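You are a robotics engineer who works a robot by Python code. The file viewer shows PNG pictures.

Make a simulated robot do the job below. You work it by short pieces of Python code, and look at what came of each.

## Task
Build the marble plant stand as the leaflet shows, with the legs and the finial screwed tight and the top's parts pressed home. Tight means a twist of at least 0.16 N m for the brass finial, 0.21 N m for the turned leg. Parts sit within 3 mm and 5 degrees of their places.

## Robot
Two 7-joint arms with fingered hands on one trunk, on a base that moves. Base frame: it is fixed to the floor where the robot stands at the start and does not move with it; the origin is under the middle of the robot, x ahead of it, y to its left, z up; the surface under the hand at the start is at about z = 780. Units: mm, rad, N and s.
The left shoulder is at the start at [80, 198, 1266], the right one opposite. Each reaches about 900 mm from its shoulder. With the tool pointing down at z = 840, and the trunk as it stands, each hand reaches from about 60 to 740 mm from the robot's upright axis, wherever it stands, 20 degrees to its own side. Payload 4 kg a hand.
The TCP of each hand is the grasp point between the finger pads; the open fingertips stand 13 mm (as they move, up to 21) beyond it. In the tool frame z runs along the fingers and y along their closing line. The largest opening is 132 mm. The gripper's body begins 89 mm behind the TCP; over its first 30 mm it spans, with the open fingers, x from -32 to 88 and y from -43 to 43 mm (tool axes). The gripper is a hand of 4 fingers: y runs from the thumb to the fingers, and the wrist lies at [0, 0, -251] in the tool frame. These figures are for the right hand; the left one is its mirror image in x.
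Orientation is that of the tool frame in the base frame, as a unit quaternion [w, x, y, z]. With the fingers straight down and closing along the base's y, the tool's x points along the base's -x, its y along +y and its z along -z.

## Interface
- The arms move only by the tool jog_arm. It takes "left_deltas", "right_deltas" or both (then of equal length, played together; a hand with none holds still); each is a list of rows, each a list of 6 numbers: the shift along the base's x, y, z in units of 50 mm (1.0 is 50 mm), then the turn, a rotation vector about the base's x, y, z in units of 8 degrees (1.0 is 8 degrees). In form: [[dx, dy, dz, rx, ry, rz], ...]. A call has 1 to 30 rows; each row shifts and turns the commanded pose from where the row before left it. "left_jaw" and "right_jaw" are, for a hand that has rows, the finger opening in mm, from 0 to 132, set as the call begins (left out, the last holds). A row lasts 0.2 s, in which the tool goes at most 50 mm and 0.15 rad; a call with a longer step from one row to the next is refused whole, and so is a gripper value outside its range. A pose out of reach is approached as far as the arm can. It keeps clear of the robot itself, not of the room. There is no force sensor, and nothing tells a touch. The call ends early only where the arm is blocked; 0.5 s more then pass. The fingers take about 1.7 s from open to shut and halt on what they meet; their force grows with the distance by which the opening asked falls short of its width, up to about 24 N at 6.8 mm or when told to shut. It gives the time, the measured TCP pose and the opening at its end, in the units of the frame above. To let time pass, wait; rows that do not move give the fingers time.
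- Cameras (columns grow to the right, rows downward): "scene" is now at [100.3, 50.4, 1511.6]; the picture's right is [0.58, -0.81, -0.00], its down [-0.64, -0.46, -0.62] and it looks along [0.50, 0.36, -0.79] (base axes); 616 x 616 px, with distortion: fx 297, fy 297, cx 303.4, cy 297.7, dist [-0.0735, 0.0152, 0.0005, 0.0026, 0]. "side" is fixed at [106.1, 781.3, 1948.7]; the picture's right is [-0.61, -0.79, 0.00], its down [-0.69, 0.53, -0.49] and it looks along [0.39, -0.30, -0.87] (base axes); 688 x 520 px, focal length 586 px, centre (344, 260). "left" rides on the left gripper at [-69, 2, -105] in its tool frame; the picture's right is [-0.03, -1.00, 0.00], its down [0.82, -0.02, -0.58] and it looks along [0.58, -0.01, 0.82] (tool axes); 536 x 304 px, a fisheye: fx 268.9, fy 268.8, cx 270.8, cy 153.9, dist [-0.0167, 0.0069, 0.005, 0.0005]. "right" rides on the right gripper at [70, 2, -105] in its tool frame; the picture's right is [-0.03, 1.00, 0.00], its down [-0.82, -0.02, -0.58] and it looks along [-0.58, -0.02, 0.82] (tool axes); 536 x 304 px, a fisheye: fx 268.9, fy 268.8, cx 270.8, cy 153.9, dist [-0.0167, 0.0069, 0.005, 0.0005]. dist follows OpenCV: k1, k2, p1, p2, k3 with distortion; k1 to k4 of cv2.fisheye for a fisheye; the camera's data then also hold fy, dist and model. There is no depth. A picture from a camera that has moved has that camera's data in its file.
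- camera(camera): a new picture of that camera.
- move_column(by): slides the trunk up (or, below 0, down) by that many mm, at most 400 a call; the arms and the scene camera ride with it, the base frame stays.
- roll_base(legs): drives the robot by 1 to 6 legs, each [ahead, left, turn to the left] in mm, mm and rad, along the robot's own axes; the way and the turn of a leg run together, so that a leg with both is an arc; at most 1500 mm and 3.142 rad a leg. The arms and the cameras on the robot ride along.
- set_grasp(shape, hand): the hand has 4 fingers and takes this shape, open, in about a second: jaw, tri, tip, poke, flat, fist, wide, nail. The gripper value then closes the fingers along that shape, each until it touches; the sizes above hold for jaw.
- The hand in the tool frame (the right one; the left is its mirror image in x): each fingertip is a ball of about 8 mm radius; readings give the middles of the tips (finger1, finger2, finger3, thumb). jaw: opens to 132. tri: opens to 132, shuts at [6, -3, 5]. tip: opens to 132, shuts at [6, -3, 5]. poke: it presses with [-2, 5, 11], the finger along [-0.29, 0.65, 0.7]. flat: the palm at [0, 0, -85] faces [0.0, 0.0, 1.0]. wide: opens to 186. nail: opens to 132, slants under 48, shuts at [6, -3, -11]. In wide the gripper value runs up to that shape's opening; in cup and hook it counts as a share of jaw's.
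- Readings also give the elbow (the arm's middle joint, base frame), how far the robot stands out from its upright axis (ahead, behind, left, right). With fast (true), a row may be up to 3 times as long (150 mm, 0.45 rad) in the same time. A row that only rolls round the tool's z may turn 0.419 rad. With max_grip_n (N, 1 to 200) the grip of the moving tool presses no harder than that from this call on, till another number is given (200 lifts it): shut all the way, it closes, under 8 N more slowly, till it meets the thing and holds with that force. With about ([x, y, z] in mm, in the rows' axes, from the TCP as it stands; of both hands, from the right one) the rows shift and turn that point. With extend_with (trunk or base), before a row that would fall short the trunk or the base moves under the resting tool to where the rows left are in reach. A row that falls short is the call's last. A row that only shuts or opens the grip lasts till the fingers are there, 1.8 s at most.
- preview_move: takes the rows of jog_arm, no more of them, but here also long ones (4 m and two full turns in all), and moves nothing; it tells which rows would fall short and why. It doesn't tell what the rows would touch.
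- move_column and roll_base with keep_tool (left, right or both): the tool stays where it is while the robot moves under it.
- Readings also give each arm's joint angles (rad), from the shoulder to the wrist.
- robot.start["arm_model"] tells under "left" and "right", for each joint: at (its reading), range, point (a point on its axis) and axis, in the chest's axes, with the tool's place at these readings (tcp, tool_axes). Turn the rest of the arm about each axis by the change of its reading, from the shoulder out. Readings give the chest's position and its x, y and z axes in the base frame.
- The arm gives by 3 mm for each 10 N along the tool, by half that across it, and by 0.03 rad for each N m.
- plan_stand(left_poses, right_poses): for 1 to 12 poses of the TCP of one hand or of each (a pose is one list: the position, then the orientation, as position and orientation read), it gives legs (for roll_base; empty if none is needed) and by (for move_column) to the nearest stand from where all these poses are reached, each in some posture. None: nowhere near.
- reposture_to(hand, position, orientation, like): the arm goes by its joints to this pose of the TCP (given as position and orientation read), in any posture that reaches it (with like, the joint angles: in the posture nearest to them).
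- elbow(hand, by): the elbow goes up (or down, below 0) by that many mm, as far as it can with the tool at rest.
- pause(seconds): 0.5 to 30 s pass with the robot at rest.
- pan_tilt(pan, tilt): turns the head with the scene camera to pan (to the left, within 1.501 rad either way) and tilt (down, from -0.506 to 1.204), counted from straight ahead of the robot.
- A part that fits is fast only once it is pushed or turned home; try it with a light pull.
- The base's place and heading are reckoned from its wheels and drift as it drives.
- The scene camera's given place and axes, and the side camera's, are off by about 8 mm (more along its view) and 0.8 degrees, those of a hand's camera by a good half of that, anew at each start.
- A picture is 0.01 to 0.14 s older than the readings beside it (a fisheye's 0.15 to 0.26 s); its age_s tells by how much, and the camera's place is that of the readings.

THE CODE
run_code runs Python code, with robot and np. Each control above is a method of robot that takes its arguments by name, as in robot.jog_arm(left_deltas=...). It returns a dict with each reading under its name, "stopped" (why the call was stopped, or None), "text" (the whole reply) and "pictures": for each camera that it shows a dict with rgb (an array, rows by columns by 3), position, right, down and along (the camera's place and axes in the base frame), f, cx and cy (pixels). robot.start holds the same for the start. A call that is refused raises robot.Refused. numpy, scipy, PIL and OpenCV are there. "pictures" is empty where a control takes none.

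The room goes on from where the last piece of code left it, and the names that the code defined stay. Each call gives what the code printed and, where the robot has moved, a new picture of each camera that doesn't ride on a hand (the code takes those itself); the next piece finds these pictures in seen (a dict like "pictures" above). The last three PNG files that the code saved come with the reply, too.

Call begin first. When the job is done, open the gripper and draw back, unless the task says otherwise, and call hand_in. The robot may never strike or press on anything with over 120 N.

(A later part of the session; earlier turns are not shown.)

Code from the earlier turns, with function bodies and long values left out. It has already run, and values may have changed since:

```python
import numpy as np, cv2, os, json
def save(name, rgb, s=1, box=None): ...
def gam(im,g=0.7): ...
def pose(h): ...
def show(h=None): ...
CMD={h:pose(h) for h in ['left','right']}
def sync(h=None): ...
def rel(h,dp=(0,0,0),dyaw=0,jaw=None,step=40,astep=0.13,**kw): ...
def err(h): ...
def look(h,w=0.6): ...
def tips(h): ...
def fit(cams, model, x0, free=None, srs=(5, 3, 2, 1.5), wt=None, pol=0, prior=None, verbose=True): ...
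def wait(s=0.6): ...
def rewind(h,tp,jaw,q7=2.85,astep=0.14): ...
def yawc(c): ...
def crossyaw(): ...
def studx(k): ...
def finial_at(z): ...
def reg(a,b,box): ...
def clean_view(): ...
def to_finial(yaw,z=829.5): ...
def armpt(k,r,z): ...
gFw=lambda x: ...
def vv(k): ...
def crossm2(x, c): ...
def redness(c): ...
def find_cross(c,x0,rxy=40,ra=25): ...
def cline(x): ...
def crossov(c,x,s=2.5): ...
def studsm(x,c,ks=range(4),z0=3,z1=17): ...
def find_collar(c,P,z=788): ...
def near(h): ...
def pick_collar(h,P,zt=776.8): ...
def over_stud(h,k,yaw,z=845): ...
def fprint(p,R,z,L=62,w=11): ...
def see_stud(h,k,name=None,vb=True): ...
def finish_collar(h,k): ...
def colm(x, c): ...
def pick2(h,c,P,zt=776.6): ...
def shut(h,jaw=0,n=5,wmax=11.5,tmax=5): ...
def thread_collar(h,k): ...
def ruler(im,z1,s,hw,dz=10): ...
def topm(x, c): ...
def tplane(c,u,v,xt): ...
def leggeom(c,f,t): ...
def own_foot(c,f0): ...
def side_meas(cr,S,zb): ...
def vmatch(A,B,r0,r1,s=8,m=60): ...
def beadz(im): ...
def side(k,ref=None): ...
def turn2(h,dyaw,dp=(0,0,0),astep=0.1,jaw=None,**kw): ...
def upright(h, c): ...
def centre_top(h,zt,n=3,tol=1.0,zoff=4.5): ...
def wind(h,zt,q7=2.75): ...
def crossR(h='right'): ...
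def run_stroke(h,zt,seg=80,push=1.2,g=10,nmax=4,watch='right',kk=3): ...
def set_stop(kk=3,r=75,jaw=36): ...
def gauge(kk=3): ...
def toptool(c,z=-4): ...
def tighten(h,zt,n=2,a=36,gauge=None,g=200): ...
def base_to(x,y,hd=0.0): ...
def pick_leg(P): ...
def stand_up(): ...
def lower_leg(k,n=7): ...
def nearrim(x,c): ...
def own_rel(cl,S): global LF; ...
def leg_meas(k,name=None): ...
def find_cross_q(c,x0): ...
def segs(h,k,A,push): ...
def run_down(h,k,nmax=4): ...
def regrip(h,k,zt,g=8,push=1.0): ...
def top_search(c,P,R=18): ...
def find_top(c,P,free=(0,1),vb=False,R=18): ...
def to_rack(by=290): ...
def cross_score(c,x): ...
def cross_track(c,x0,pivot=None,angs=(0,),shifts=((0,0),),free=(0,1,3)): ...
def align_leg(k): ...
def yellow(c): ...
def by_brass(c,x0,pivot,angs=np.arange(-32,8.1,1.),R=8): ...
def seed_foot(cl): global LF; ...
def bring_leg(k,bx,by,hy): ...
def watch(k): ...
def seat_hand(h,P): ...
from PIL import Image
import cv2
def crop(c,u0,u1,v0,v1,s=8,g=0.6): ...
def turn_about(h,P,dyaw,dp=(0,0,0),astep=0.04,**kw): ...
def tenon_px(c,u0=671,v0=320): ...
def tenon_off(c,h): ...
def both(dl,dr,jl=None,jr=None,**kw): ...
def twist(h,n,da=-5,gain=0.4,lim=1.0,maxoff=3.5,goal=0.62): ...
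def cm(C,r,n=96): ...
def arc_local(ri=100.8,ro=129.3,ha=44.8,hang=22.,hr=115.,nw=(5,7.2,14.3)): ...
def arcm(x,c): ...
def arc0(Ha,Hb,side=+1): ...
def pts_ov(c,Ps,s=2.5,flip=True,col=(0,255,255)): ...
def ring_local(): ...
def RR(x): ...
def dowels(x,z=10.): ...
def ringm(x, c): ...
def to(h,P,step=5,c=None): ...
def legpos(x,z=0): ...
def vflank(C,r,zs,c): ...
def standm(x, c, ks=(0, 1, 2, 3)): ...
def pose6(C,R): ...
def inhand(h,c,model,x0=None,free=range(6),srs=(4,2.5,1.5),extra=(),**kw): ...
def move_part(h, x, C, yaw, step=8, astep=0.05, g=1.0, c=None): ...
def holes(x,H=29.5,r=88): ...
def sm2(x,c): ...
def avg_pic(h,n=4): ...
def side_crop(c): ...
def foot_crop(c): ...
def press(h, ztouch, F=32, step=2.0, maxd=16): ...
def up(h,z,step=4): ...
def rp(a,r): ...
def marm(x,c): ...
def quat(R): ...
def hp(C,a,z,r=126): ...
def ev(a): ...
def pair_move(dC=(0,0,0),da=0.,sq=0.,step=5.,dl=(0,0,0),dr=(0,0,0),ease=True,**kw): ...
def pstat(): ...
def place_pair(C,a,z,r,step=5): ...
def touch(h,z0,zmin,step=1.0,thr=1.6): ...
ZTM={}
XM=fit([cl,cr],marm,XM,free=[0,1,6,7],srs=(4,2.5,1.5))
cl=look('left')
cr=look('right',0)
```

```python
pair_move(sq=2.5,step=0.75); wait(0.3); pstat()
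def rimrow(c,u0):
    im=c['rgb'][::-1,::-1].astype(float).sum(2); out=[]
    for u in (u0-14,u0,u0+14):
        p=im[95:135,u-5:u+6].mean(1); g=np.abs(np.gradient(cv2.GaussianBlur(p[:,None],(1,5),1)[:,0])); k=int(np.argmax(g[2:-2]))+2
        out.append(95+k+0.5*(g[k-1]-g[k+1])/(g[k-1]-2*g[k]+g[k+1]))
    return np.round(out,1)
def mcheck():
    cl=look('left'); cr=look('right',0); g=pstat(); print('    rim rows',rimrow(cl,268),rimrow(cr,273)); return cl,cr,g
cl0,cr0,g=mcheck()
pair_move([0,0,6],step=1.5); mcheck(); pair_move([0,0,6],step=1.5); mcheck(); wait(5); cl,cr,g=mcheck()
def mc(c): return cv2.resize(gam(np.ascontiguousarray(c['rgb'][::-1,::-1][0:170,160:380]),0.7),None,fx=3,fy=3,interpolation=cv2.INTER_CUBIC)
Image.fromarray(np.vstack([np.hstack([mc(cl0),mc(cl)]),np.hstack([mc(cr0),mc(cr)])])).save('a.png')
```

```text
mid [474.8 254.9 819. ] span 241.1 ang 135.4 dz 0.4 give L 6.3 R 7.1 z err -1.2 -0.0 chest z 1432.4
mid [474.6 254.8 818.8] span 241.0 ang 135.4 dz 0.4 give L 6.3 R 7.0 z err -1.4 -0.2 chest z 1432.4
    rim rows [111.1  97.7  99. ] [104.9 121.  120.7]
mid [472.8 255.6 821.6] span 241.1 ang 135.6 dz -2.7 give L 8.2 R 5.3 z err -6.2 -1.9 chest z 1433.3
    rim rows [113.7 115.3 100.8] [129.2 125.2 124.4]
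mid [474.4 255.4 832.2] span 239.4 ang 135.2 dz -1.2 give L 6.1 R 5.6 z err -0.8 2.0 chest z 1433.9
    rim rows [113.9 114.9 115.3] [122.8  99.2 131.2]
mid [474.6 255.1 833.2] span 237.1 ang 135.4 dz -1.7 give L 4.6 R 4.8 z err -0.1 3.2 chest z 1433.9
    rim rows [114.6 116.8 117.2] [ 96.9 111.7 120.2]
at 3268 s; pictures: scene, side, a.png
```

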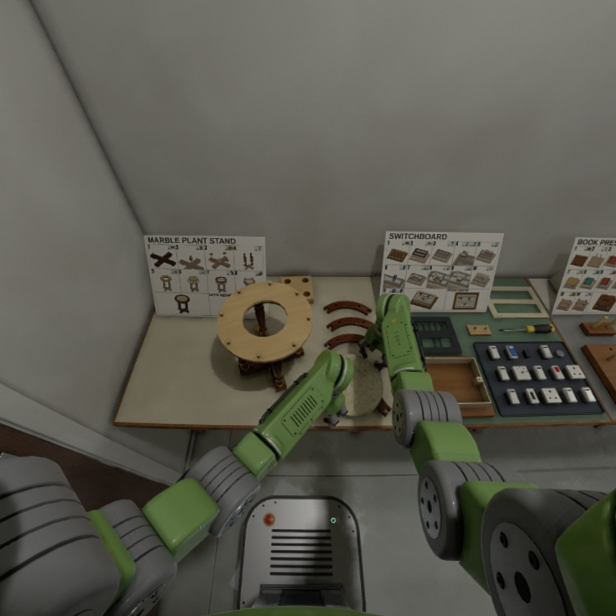

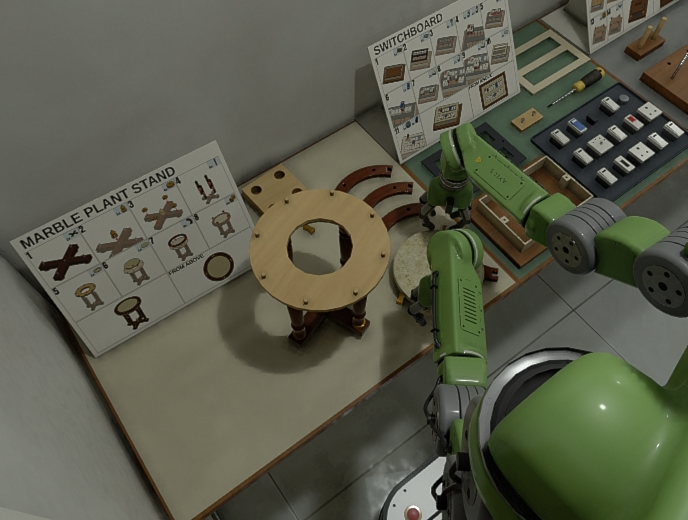

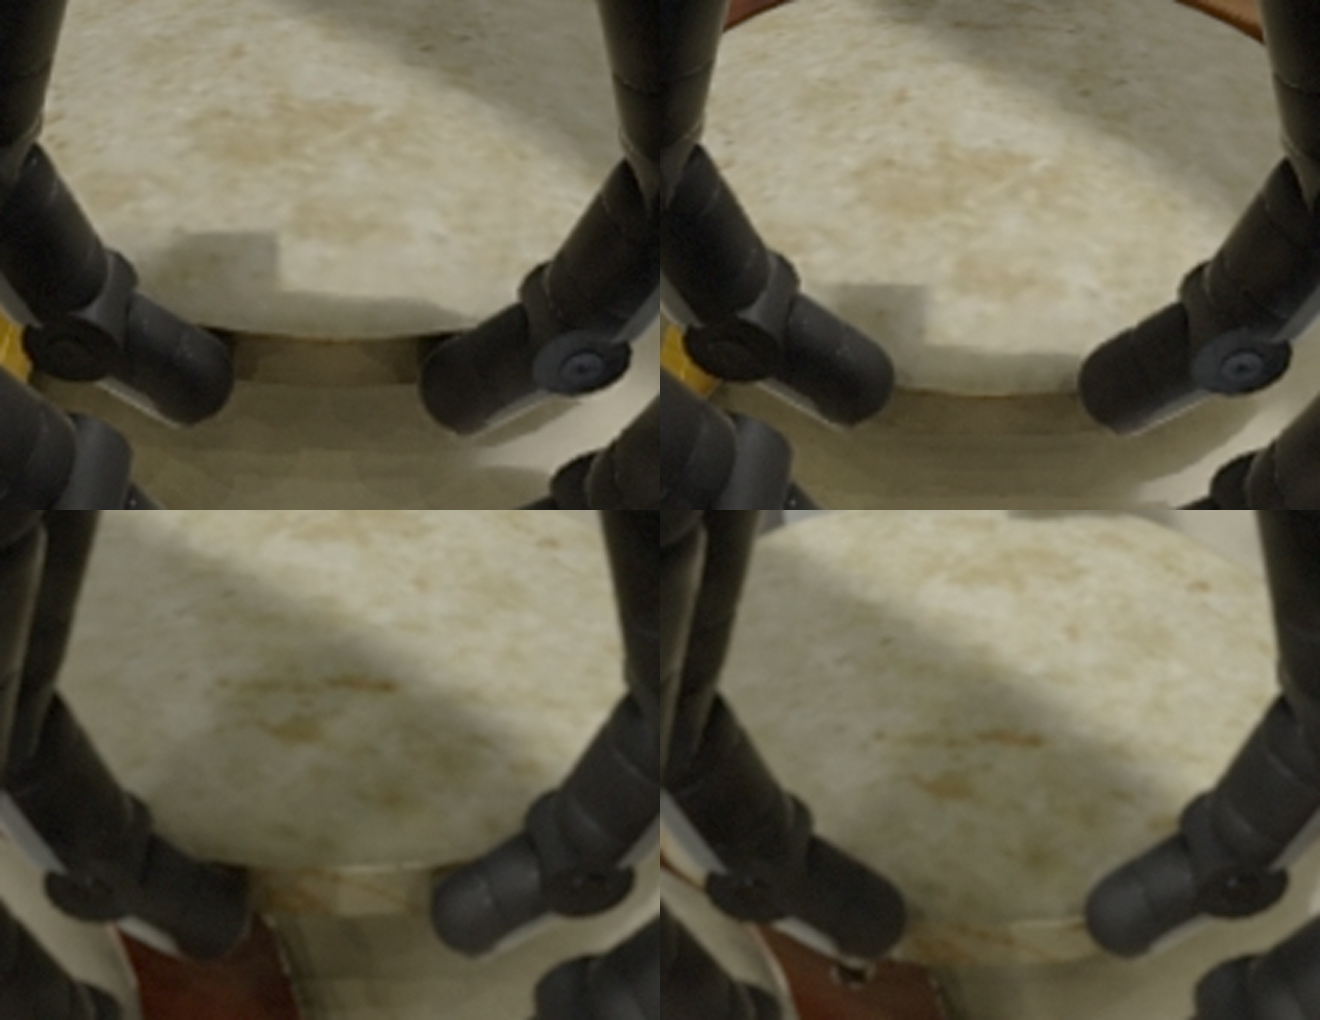

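```python
pair_move(sq=-30,step=2); wait(0.3); pstat()
pair_move([0,0,12],step=3)
cl=look('left'); cr=look('right',0); XM=fit([cl,cr],marm,XM,free=[0,1],srs=(6,4,2.5,1.5))
save('a.png',pts_ov(cl,[marm(XM,cl)[0]])); save('b.png',pts_ov(cr,[marm(XM,cr)[0]]))
print(robot.start.keys()); print(robot.start['text'][:3000])
```

```text
mid [473.9 255.  831.8] span 260.4 ang 135.2 dz 0.6 give L 1.6 R 1.1 z err -0.3 0.7 chest z 1432.1
fit [473.89 255.39 820.9    0.     0.     0.    99.31  13.08] n 58 med px 0.13
dict_keys(['stopped', 'text', 'time_s', 'left_position', 'left_orientation', 'left_width', 'left_shape', 'left_fingertips', 'left_joint angles', 'left_elbow', 'right_position', 'right_orientation', 'right_width', 'right_shape', 'right_fingertips', 'right_joint angles', 'right_elbow', 'trunk travel left (down, up)', 'robot x, y, heading', 'stands out', 'chest position', 'chest axes', 'head pan, tilt', 'pictures', 'arm_model'])
time_s: 0.0
left_position: [406.4, 489.0, 986.1]
left_orientation: [-0.001, 0.0, 1.0, 0.0]
left_width: 131.9
left_shape: jaw
left_fingertips: [[-18.5, 73.2, 4.6], [18.2, 73.8, 4.4], [18.2, -73.6, 5.5], [-17.9, -74.0, 5.1]]
left_joint angles: [0.733, -0.127, 1.653, 0.538, 1.847, 2.862, 2.684]
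left_elbow: [191.2, 297.1, 1126.3]
right_position: [602.8, 98.2, 1074.0]
right_orientation: [0.001, 0.0, 1.0, 0.0]
right_width: 132.0
right_shape: jaw
right_fingertips: [[17.1, 73.9, 5.5], [-18.1, 73.8, 5.0], [-17.2, -74.5, 5.1], [18.1, -74.1, 5.2]]
right_joint angles: [-0.515, 1.014, 0.567, 0.482, 1.841, 2.866, 0.785]
right_elbow: [349.9, -45.0, 1216.4]
trunk travel left (down, up): [-675.0, 165.0]
robot x, y, heading: [-1.9, 0.5, 0.002]
stands out: [663.0, 275.0, 573.0, 288.0]
chest position: [3.5, 2.3, 1265.1]
chest axes: [[1.0, 0.0, -0.0027], [0.0, 1.0, -0.0017], [0.0027, 0.0017, 1.0]]
head pan, tilt: [0.625, 0.904]
at 3273 s; pictures: scene, side, a.png, b.png
```

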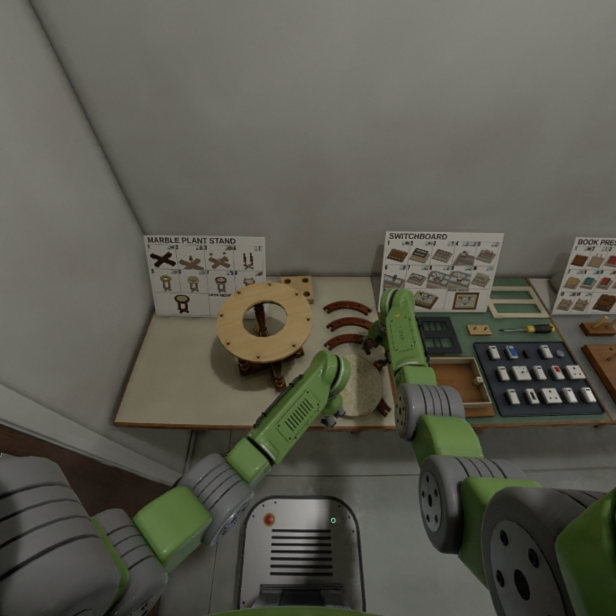

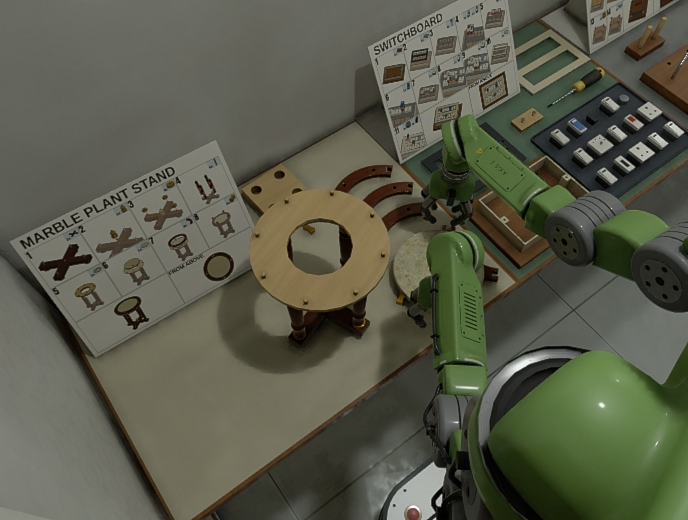

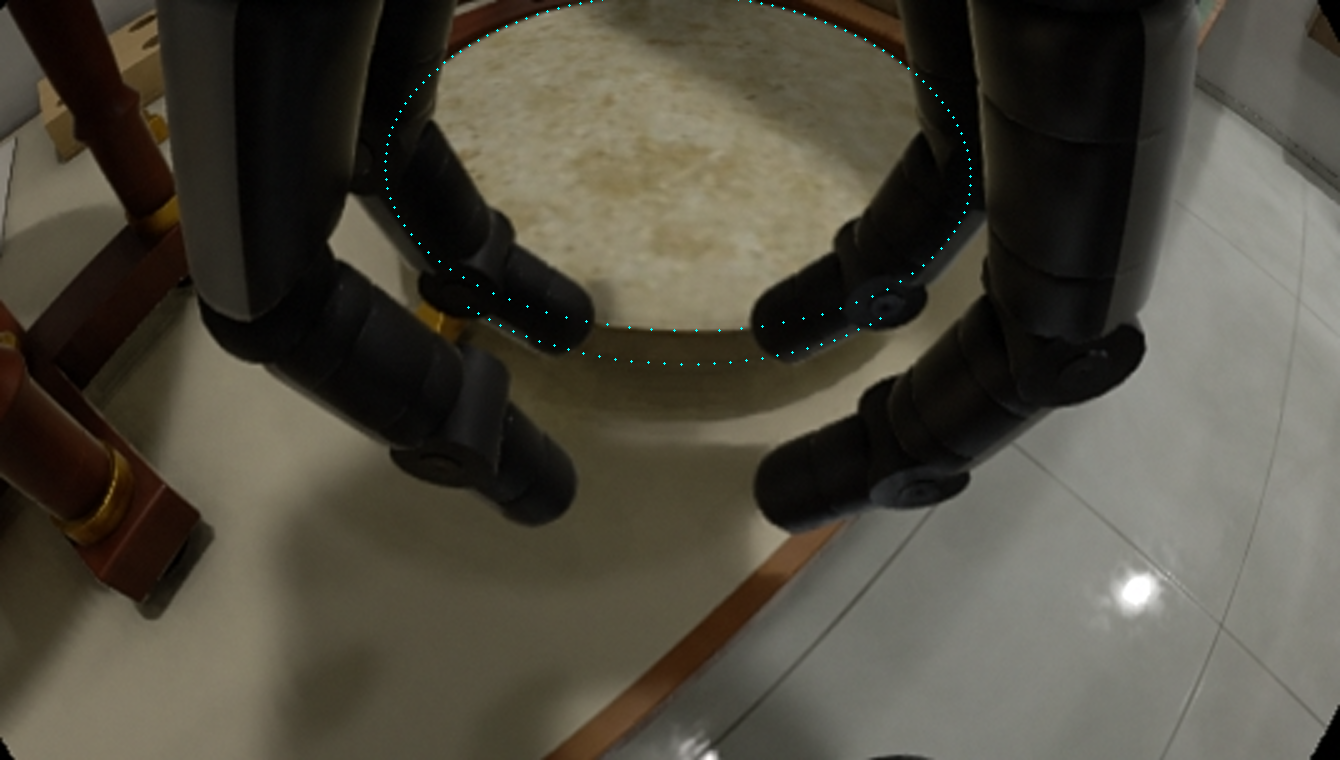

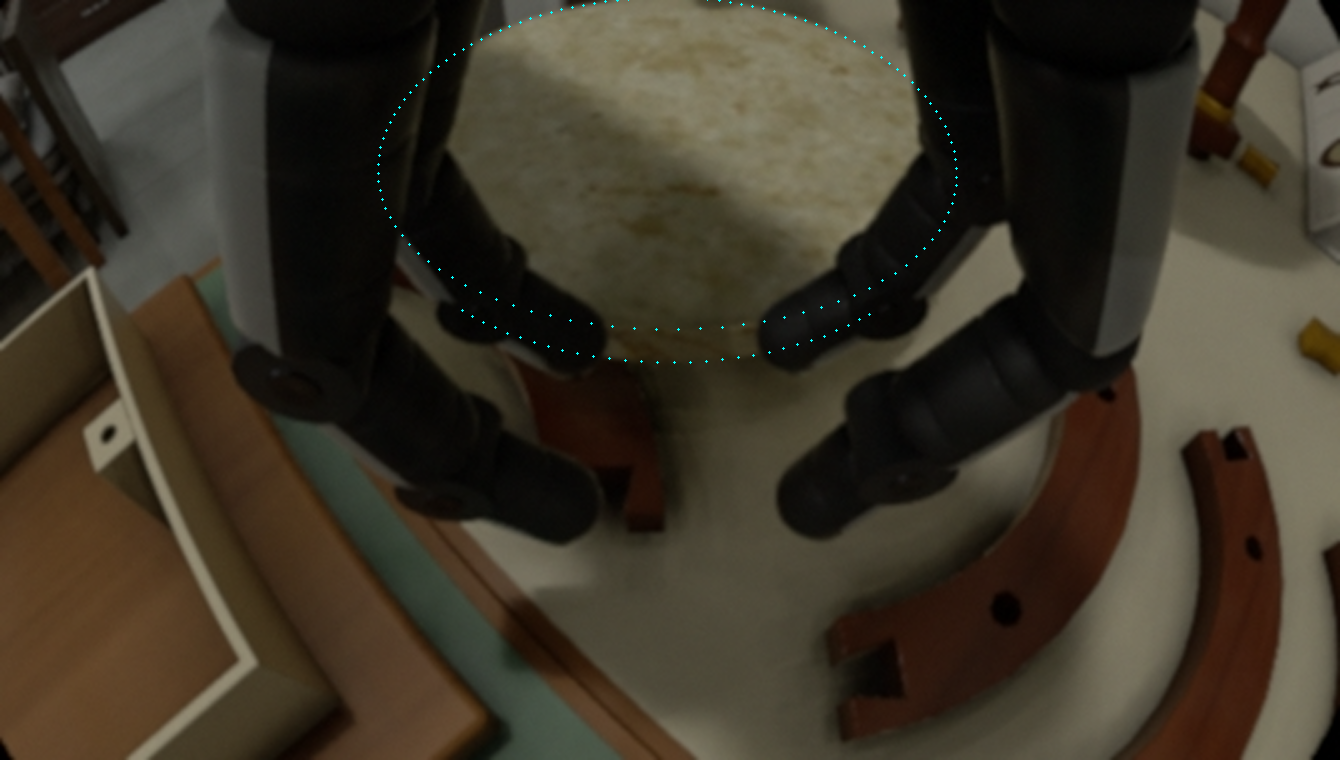

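```python
def patch(c):
    g=cv2.cvtColor(np.ascontiguousarray(c['rgb'][::-1,::-1]),cv2.COLOR_RGB2BGR).astype(np.float32); b=np.log(g[...,0]+5)-np.log(g[...,2]+5); return cv2.GaussianBlur(b,(0,0),1.0)-cv2.GaussianBlur(b,(0,0),8)
def shift(c0,c,box=(40,100,225,320)):
    a=patch(c0)[box[0]:box[1],box[2]:box[3]]; b=patch(c)[box[0]-22:box[1]+22,box[2]-14:box[3]+14]
    m=cv2.matchTemplate(b,a,cv2.TM_CCOEFF_NORMED); v,u=np.unravel_index(m.argmax(),m.shape); v=min(max(v,1),m.shape[0]-2); u=min(max(u,1),m.shape[1]-2)
    f=lambda p,q,r:0.5*(p-r)/(p-2*q+r)
    return round(float(u+f(m[v,u-1],m[v,u],m[v,u+1])-14),1),round(float(v+f(m[v-1,u],m[v,u],m[v+1,u])-22),1),round(float(m.max()),2)
place_pair(XM,135,818.5,127,step=4); place_pair(XM,135,818.5,125,step=2); wait(0.3); pstat()
for i in range(10):
    pair_move(sq=3.5,step=0.75); wait(0.3); g=pstat()
    if g>17: break
cl0=look('left'); cr0=look('right',0); show()
for i in range(6):
    pair_move([0,0,1.5],step=0.75); cl=look('left'); cr=look('right',0); pstat(); sl,sr=shift(cl0,cl),shift(cr0,cr); print('      shift px',sl,sr)
    if max(sl[1],sr[1])>6: break
Image.fromarray(np.vstack([np.hstack([mc(cl0),mc(cl)]),np.hstack([mc(cr0),mc(cr)])])).save('a.png')
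```

```text
mid [473.2 255.8 818. ] span 249.7 ang 134.8 dz -2.5 give L 1.7 R -0.0 z err -1.3 -0.0 chest z 1432.1
mid [474.6 255.4 818.4] span 246.5 ang 134.9 dz 0.0 give L 0.6 R 1.4 z err 0.4 -0.8 chest z 1432.1
mid [474.3 256.6 819.8] span 244.0 ang 134.5 dz -0.9 give L 2.3 R 0.8 z err 1.3 1.0 chest z 1432.1
mid [473.8 255.6 818. ] span 242.1 ang 135.0 dz -1.3 give L 2.7 R 2.0 z err -0.7 -0.6 chest z 1432.1
mid [476.  255.4 818. ] span 241.0 ang 134.6 dz -1.9 give L 2.2 R 4.9 z err -0.9 -0.2 chest z 1432.2
mid [473.8 255.6 818. ] span 241.3 ang 134.4 dz -2.4 give L 5.7 R 5.1 z err -1.2 -0.0 chest z 1432.2
mid [474.  255.8 818.2] span 240.9 ang 134.5 dz -2.8 give L 7.3 R 6.6 z err -1.2 0.4 chest z 1432.1
mid [475.1 256.4 818.6] span 238.4 ang 135.1 dz -4.2 give L 7.5 R 7.5 z err -1.5 1.5 chest z 1432.2
mid [475.4 256.5 818.7] span 238.2 ang 135.1 dz -5.8 give L 8.9 R 9.3 z err -2.2 2.4 chest z 1432.2
left [391.  340.5 815.8] yaw 134.8 z [-0.009, 0.004, -1.0] w 30.3 jaw q [-0.69, -0.03, 0.58, 0.89, 2.61, 1.75, 0.93]
right [559.9 172.6 821.6] yaw 135.2 z [0.017, -0.018, -1.0] w 31.3 jaw q [0.07, 0.34, 0.34, 0.7, 2.64, 1.62, -1.34]
base [-4.6, 403.8, 0.002] chest [-5.8, 403.2, 1432.2] t 3292.2 out [639.0, 275.0, 293.0, 307.0]
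mid [474.7 255.7 819. ] span 238.9 ang 134.7 dz -5.4 give L 9.2 R 9.7 z err -3.2 1.0 chest z 1432.6
      shift px (-0.2, 0.4, 0.98) (0.2, 0.9, 0.99)
mid [473.6 255.4 819.4] span 239.6 ang 134.9 dz -5.5 give L 10.1 R 9.5 z err -4.3 -0.0 chest z 1432.6
      shift px (-0.6, 0.8, 0.98) (0.7, 0.7, 0.98)
mid [473.4 255.8 820.4] span 238.7 ang 135.2 dz -6.3 give L 10.1 R 8.5 z err -5.2 -0.1 chest z 1433.7
      shift px (-0.4, 1.4, 0.95) (0.5, 1.8, 0.98)
mid [473.2 256.  820.8] span 239.1 ang 135.1 dz -7.1 give L 10.6 R 8.5 z err -6.8 -0.9 chest z 1433.7
      shift px (0.5, 0.7, 0.95) (-0.0, 1.7, 0.97)
mid [473.  256.  822.7] span 239.9 ang 134.7 dz -7.6 give L 11.1 R 8.8 z err -6.6 -0.2 chest z 1433.7
      shift px (-0.3, 2.0, 0.94) (0.1, 2.3, 0.96)
mid [473.6 256.5 824.3] span 239.1 ang 135.1 dz -10.0 give L 10.7 R 8.5 z err -7.7 1.1 chest z 1433.7
      shift px (0.0, 2.0, 0.92) (0.7, 2.8, 0.95)
at 3301 s; pictures: scene, side, a.png
```

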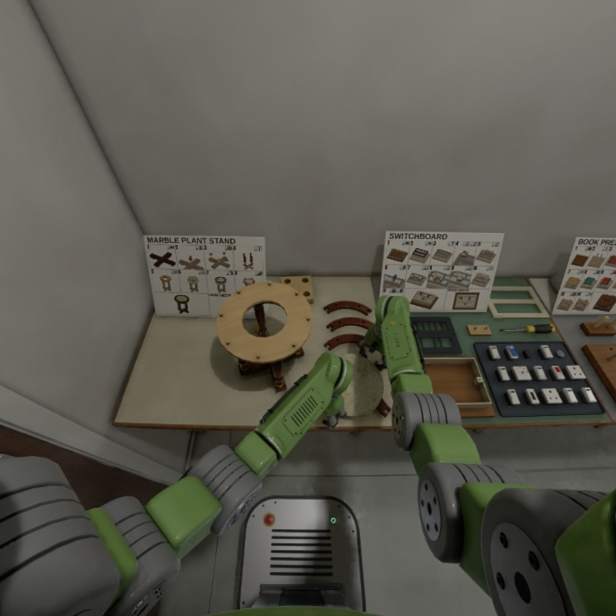

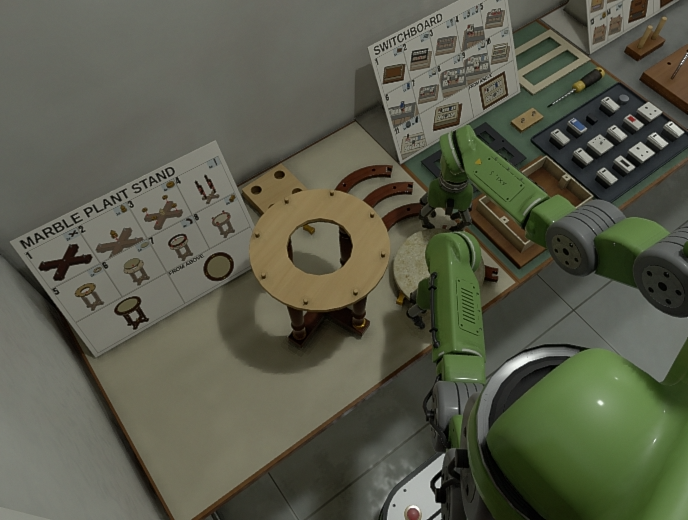

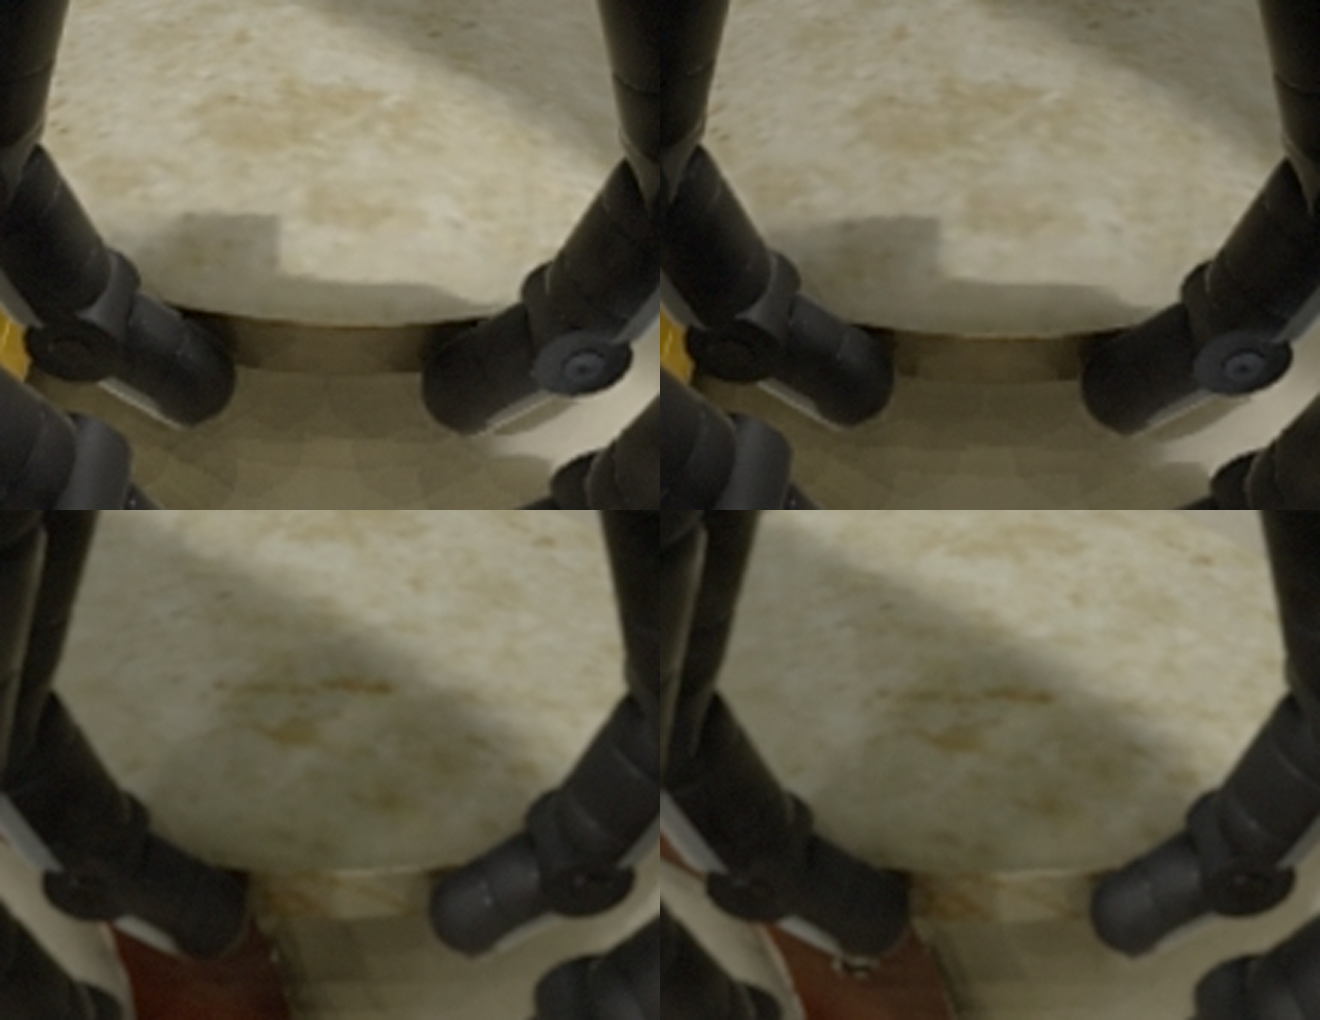

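```python
for i in range(6):
    pair_move(dl=[0,0,1.5],step=0.75); cl=look('left'); cr=look('right',0); pstat(); sl,sr=shift(cl0,cl),shift(cr0,cr); print('      shift px',sl,sr,pose('left')[0][2],pose('right')[0][2])
    if max(sl[1],sr[1])>6.5 or pose('left')[0][2]>825.5: break
Image.fromarray(np.vstack([np.hstack([mc(cl0),mc(cl)]),np.hstack([mc(cr0),mc(cr)])])).save('a.png'); show()
```

```text
mid [473.9 257.1 825.5] span 239.6 ang 134.9 dz -7.6 give L 11.1 R 8.5 z err -6.8 1.1 chest z 1433.7
      shift px (-0.2, 2.0, 0.94) (0.4, 3.0, 0.96) 821.7 829.3
mid [473.6 256.6 825.9] span 239.1 ang 135.1 dz -6.6 give L 10.8 R 8.4 z err -7.4 1.0 chest z 1433.7
      shift px (-0.5, 2.6, 0.93) (0.1, 2.4, 0.95) 822.6 829.2
mid [473.7 257.2 826.2] span 239.5 ang 134.8 dz -5.5 give L 11.3 R 8.2 z err -8.0 0.8 chest z 1433.7
      shift px (0.3, 3.1, 0.95) (0.5, 2.0, 0.97) 823.5 829.0
mid [474.4 256.9 827.4] span 238.5 ang 134.7 dz -3.4 give L 10.1 R 8.4 z err -7.3 0.9 chest z 1433.7
      shift px (-0.1, 3.0, 0.94) (0.8, 1.7, 0.96) 825.7 829.1
left [390.4 341.6 825.7] yaw 134.8 z [-0.017, 0.016, -1.0] w 31.0 jaw q [-0.69, -0.05, 0.61, 0.91, 2.57, 1.81, 0.91]
right [558.3 172.2 829.1] yaw 135.2 z [0.011, -0.015, -1.0] w 30.4 jaw q [0.07, 0.31, 0.38, 0.73, 2.62, 1.68, -1.36]
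base [-4.6, 403.8, 0.002] chest [-2.5, 402.5, 1433.7] t 3305.8 out [638.0, 275.0, 292.0, 308.0]
at 3306 s; pictures: scene, side, a.png
```

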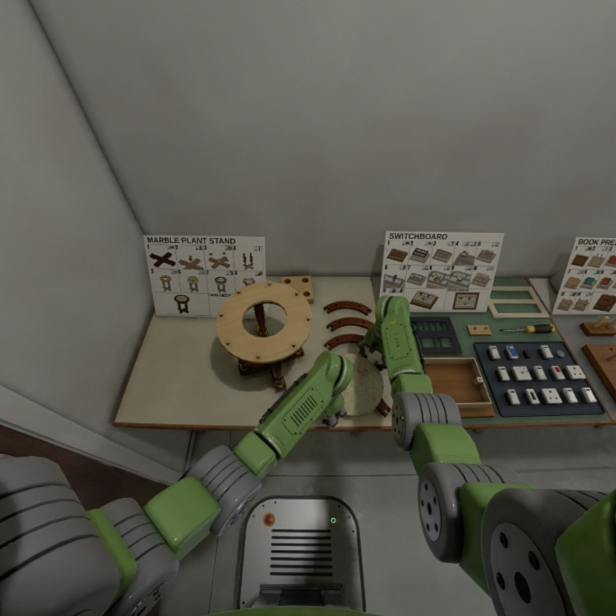

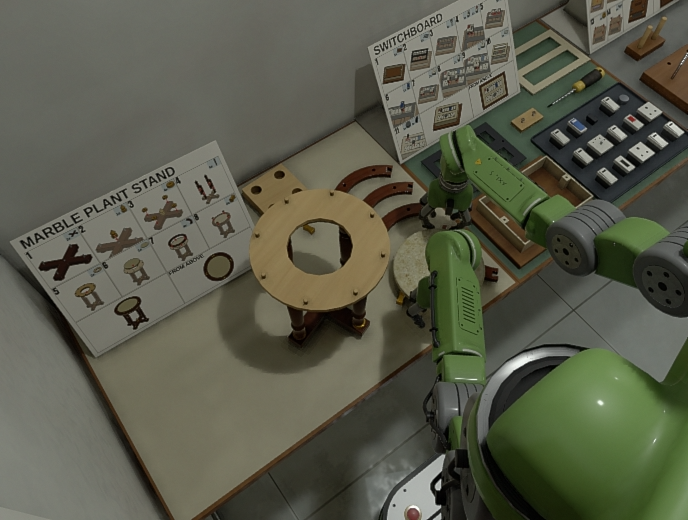

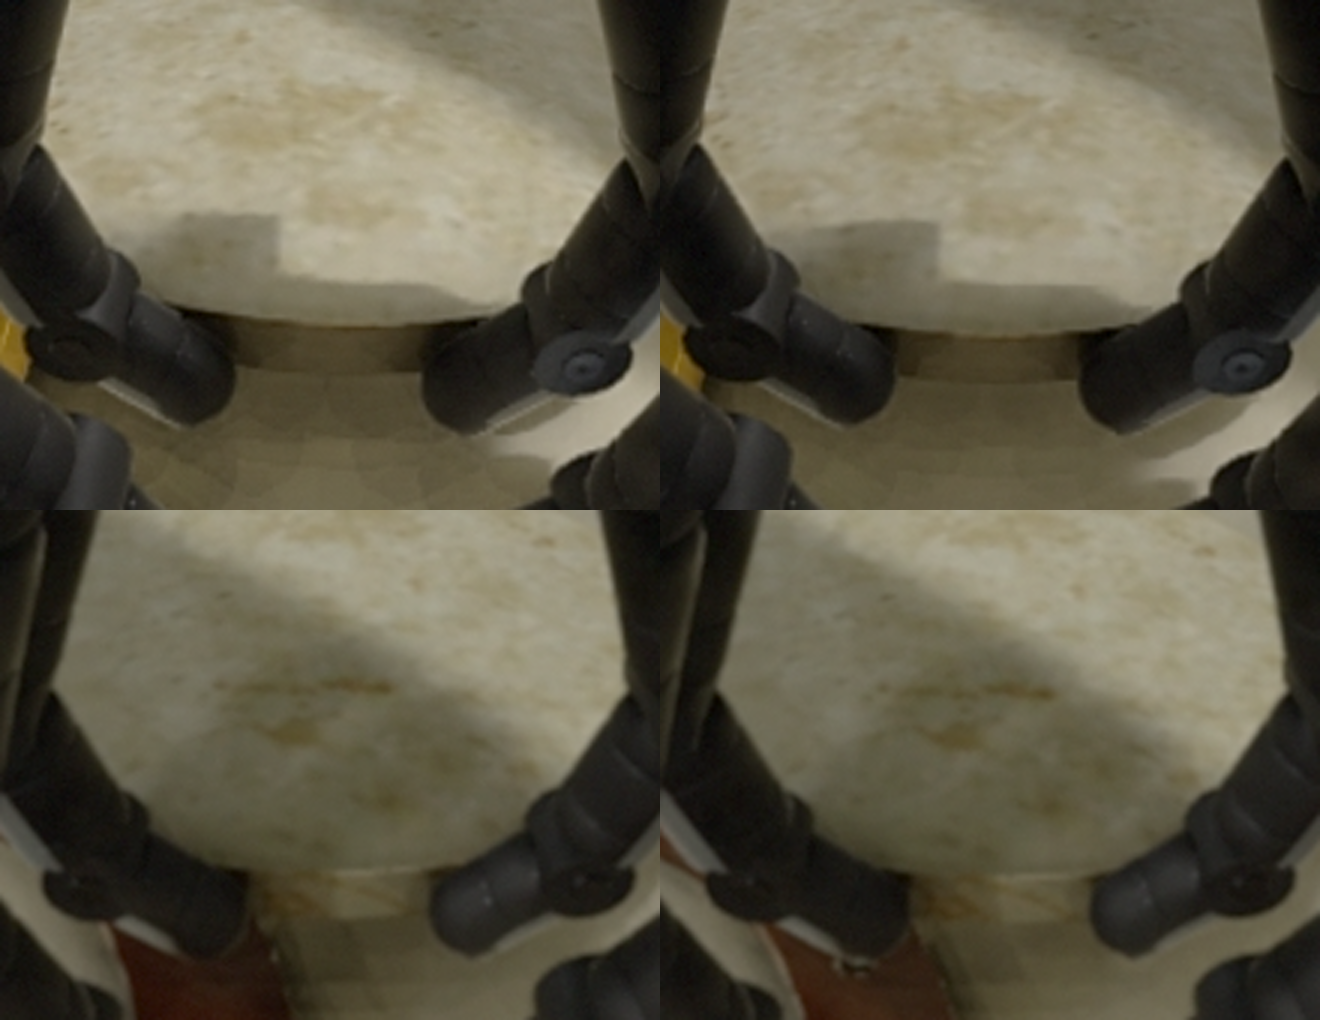

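```python
for i in range(4):
    wait(3); cl=look('left'); cr=look('right',0); pstat(); sl,sr=shift(cl0,cl),shift(cr0,cr); print('      shift px',sl,sr)
    if max(sl[1],sr[1])>6: break
Image.fromarray(np.vstack([np.hstack([mc(cl0),mc(cl)]),np.hstack([mc(cr0),mc(cr)])])).save('a.png')
```

```text
mid [474.3 256.9 827.4] span 238.4 ang 134.7 dz -3.4 give L 10.1 R 8.3 z err -7.3 0.9 chest z 1433.7
      shift px (-0.3, 3.3, 0.94) (0.7, 1.8, 0.96)
mid [474.4 256.9 827.4] span 238.5 ang 134.7 dz -3.4 give L 10.1 R 8.4 z err -7.3 0.9 chest z 1433.7
      shift px (0.1, 3.6, 0.93) (0.4, 2.0, 0.96)
mid [474.4 256.9 827.4] span 238.5 ang 134.7 dz -3.3 give L 10.1 R 8.4 z err -7.2 0.9 chest z 1433.7
      shift px (-0.2, 3.5, 0.93) (0.8, 2.2, 0.96)
mid [474.4 256.9 827.4] span 238.5 ang 134.7 dz -3.4 give L 10.1 R 8.4 z err -7.3 0.9 chest z 1433.7
      shift px (-0.4, 4.5, 0.92) (0.7, 2.2, 0.95)
at 3320 s; pictures: scene, side, a.png
```

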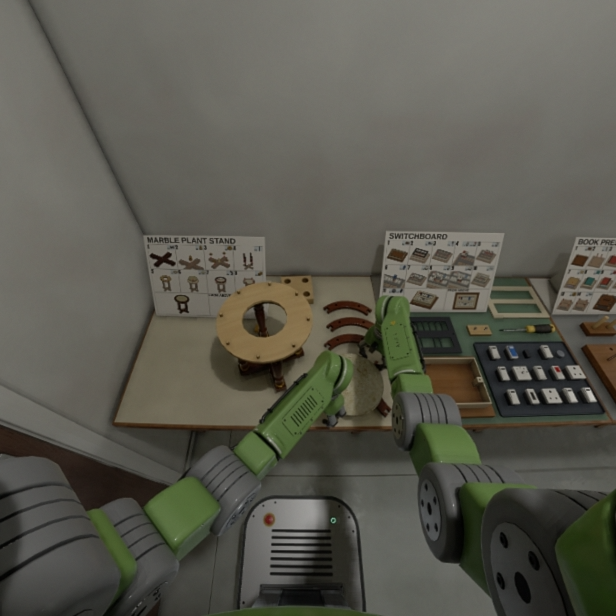

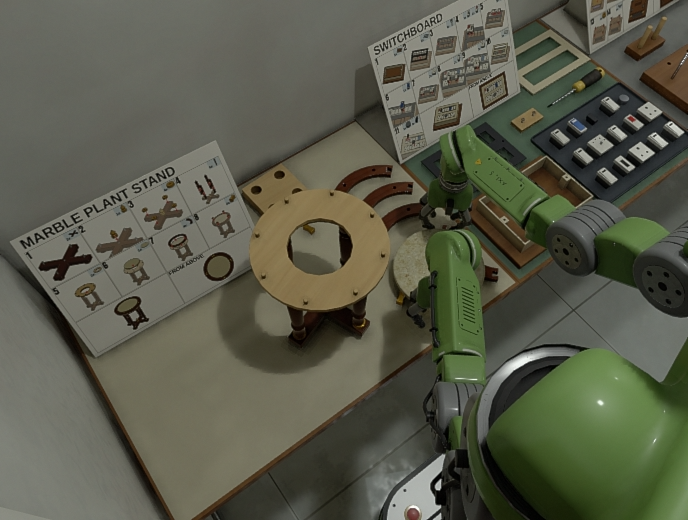

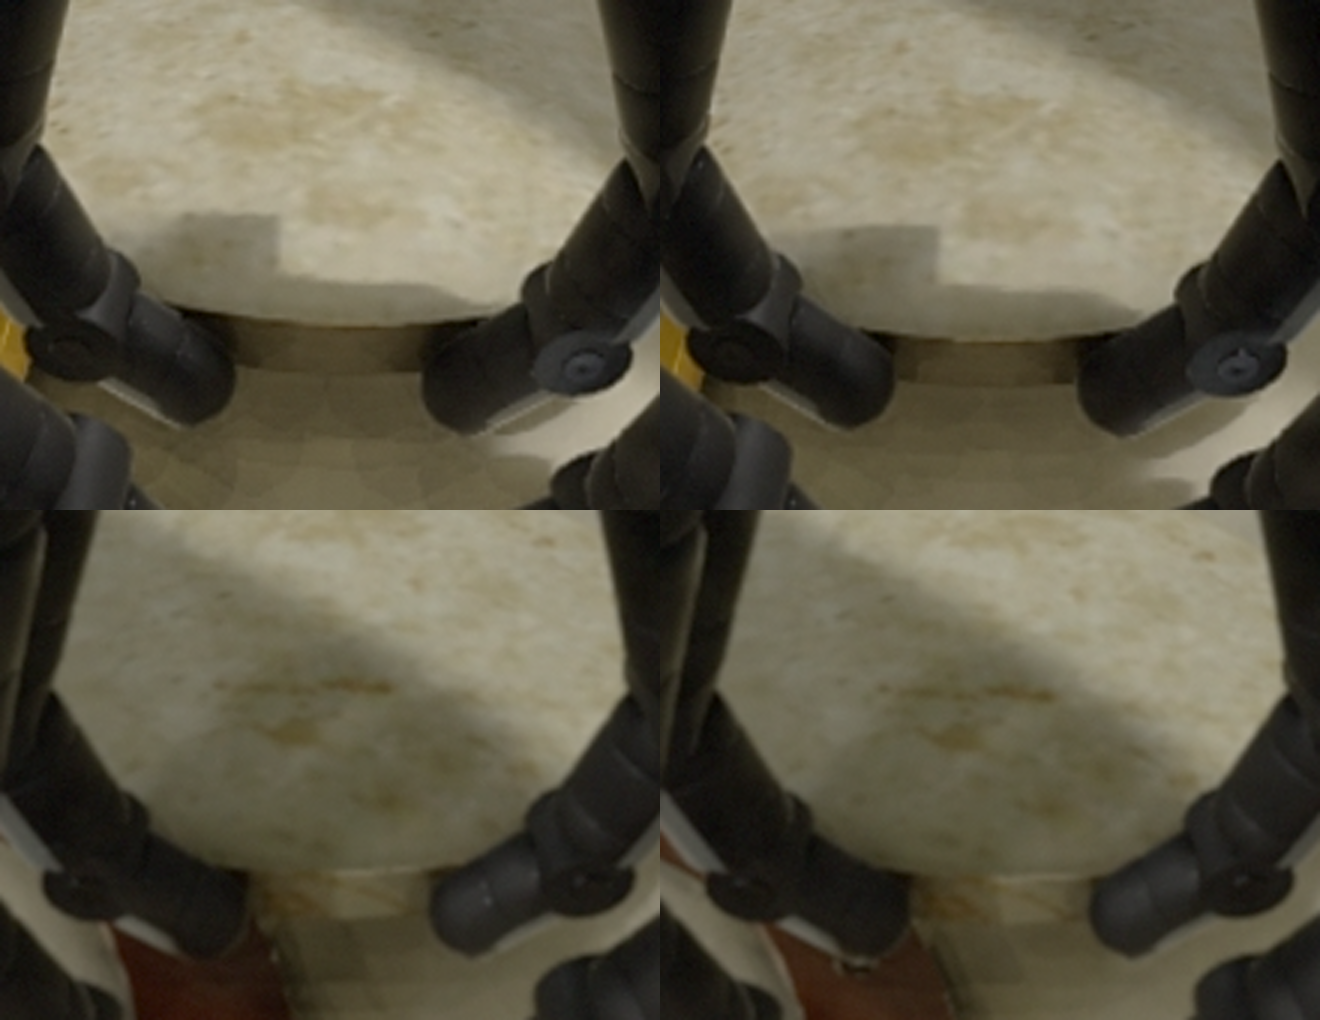

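```python
pair_move(dl=[0,0,-10],dr=[0,0,-7.5],step=1.5); wait(0.3); pstat()
pair_move(sq=-22,dl=[0,0,-3],dr=[0,0,2],step=1.5); wait(0.3); pstat()
pair_move(sq=-6,step=1.5)
cl=look('left'); cr=look('right',0); XM=fit([cl,cr],marm,XM,free=[0,1],srs=(6,4,2.5,1.5))
place_pair(XM,135,813.5,125,step=2); place_pair(XM,135,813.5,124,step=2); wait(0.3); pstat(); print(pose('left')[0],pose('right')[0])
cl=look('left'); cr=look('right',0)
save('a.png',pts_ov(cl,[marm(XM,cl)[0]])); save('b.png',pts_ov(cr,[marm(XM,cr)[0]]))
```

```text
mid [472.  256.1 820.5] span 240.8 ang 135.0 dz -5.4 give L 12.3 R 8.5 z err -5.2 2.5 chest z 1433.8
mid [474.1 256.4 821.9] span 243.7 ang 134.6 dz -2.0 give L 1.6 R 0.2 z err 0.9 0.2 chest z 1434.0
fit [471.62 255.76 820.9    0.     0.     0.    99.31  13.08] n 27 med px 0.24
mid [471.2 255.2 813.2] span 248.8 ang 135.6 dz 1.6 give L 2.6 R 2.0 z err 2.0 -0.2 chest z 1434.0
[382.4 342.3 814. ] [560.1 168.1 812.4]
at 3332 s; pictures: scene, side, a.png, b.png
```

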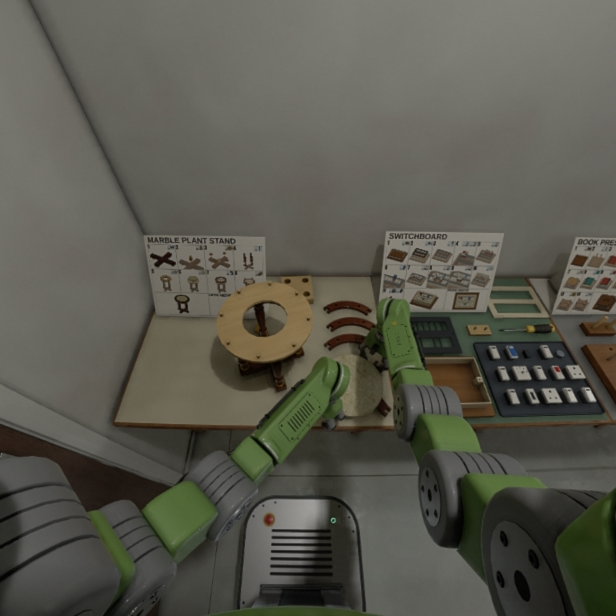

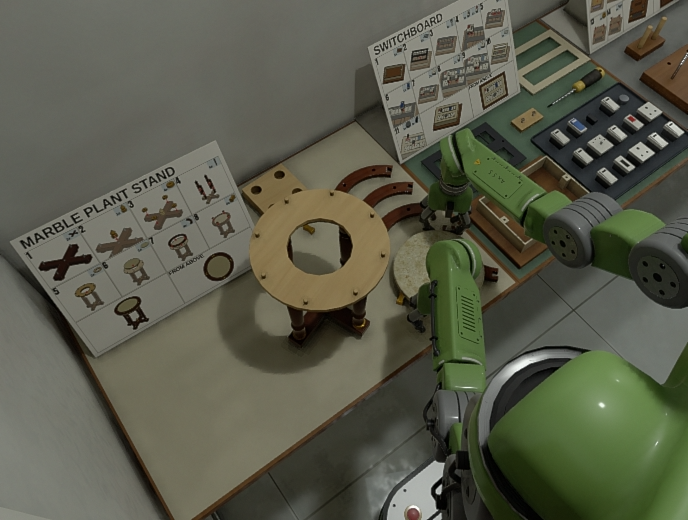

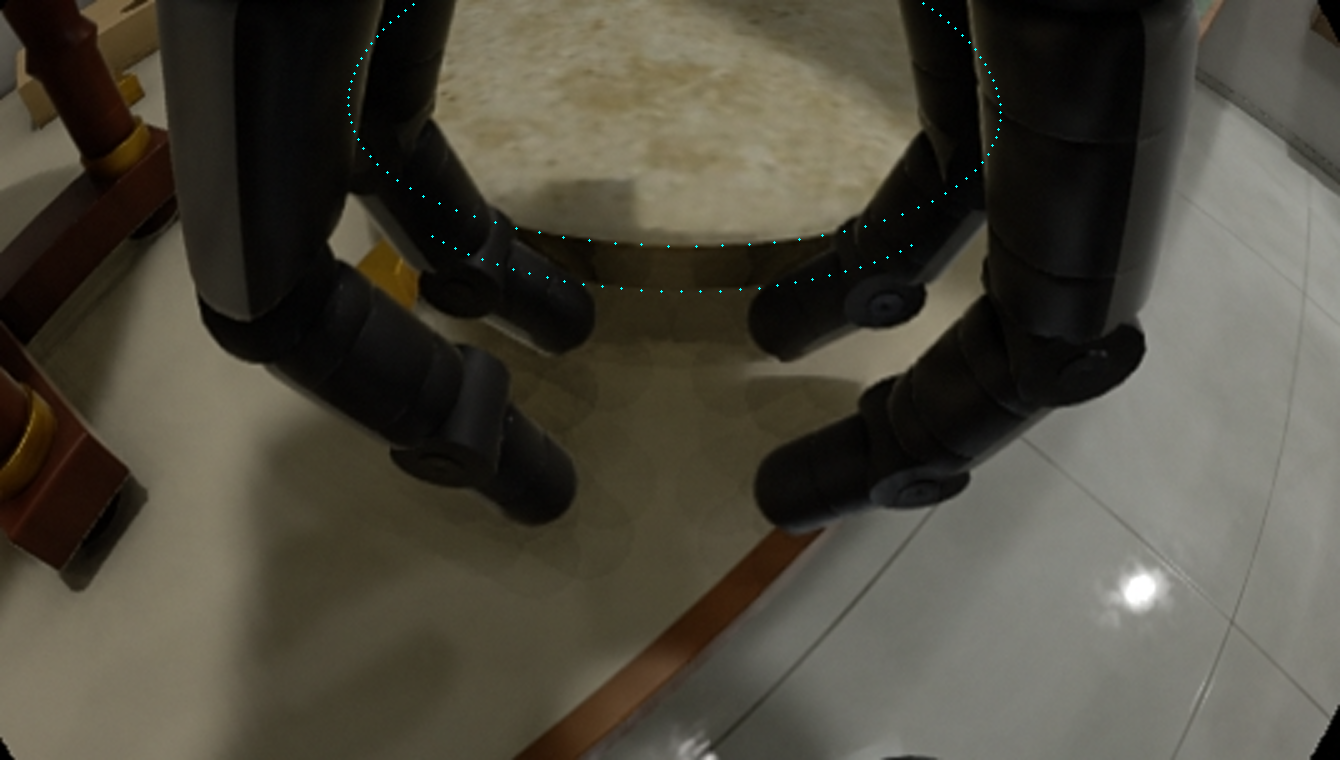

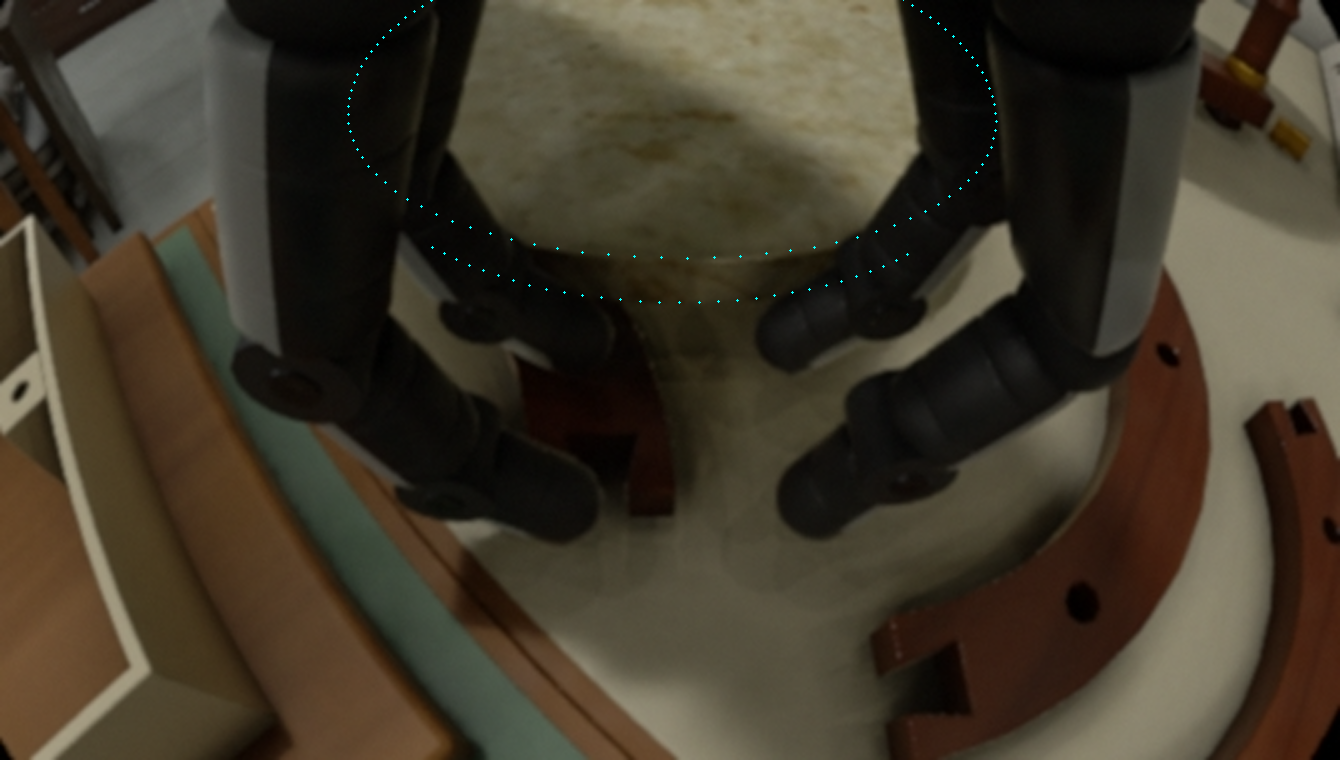

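```python
import inspect
print(pstat())
```

```text
mid [471.2 255.2 813.2] span 248.8 ang 135.6 dz 1.6 give L 2.5 R 2.0 z err 2.0 -0.2 chest z 1434.0
4.51522041589972
at 3332 s; pictures: none, as the robot has not moved
```

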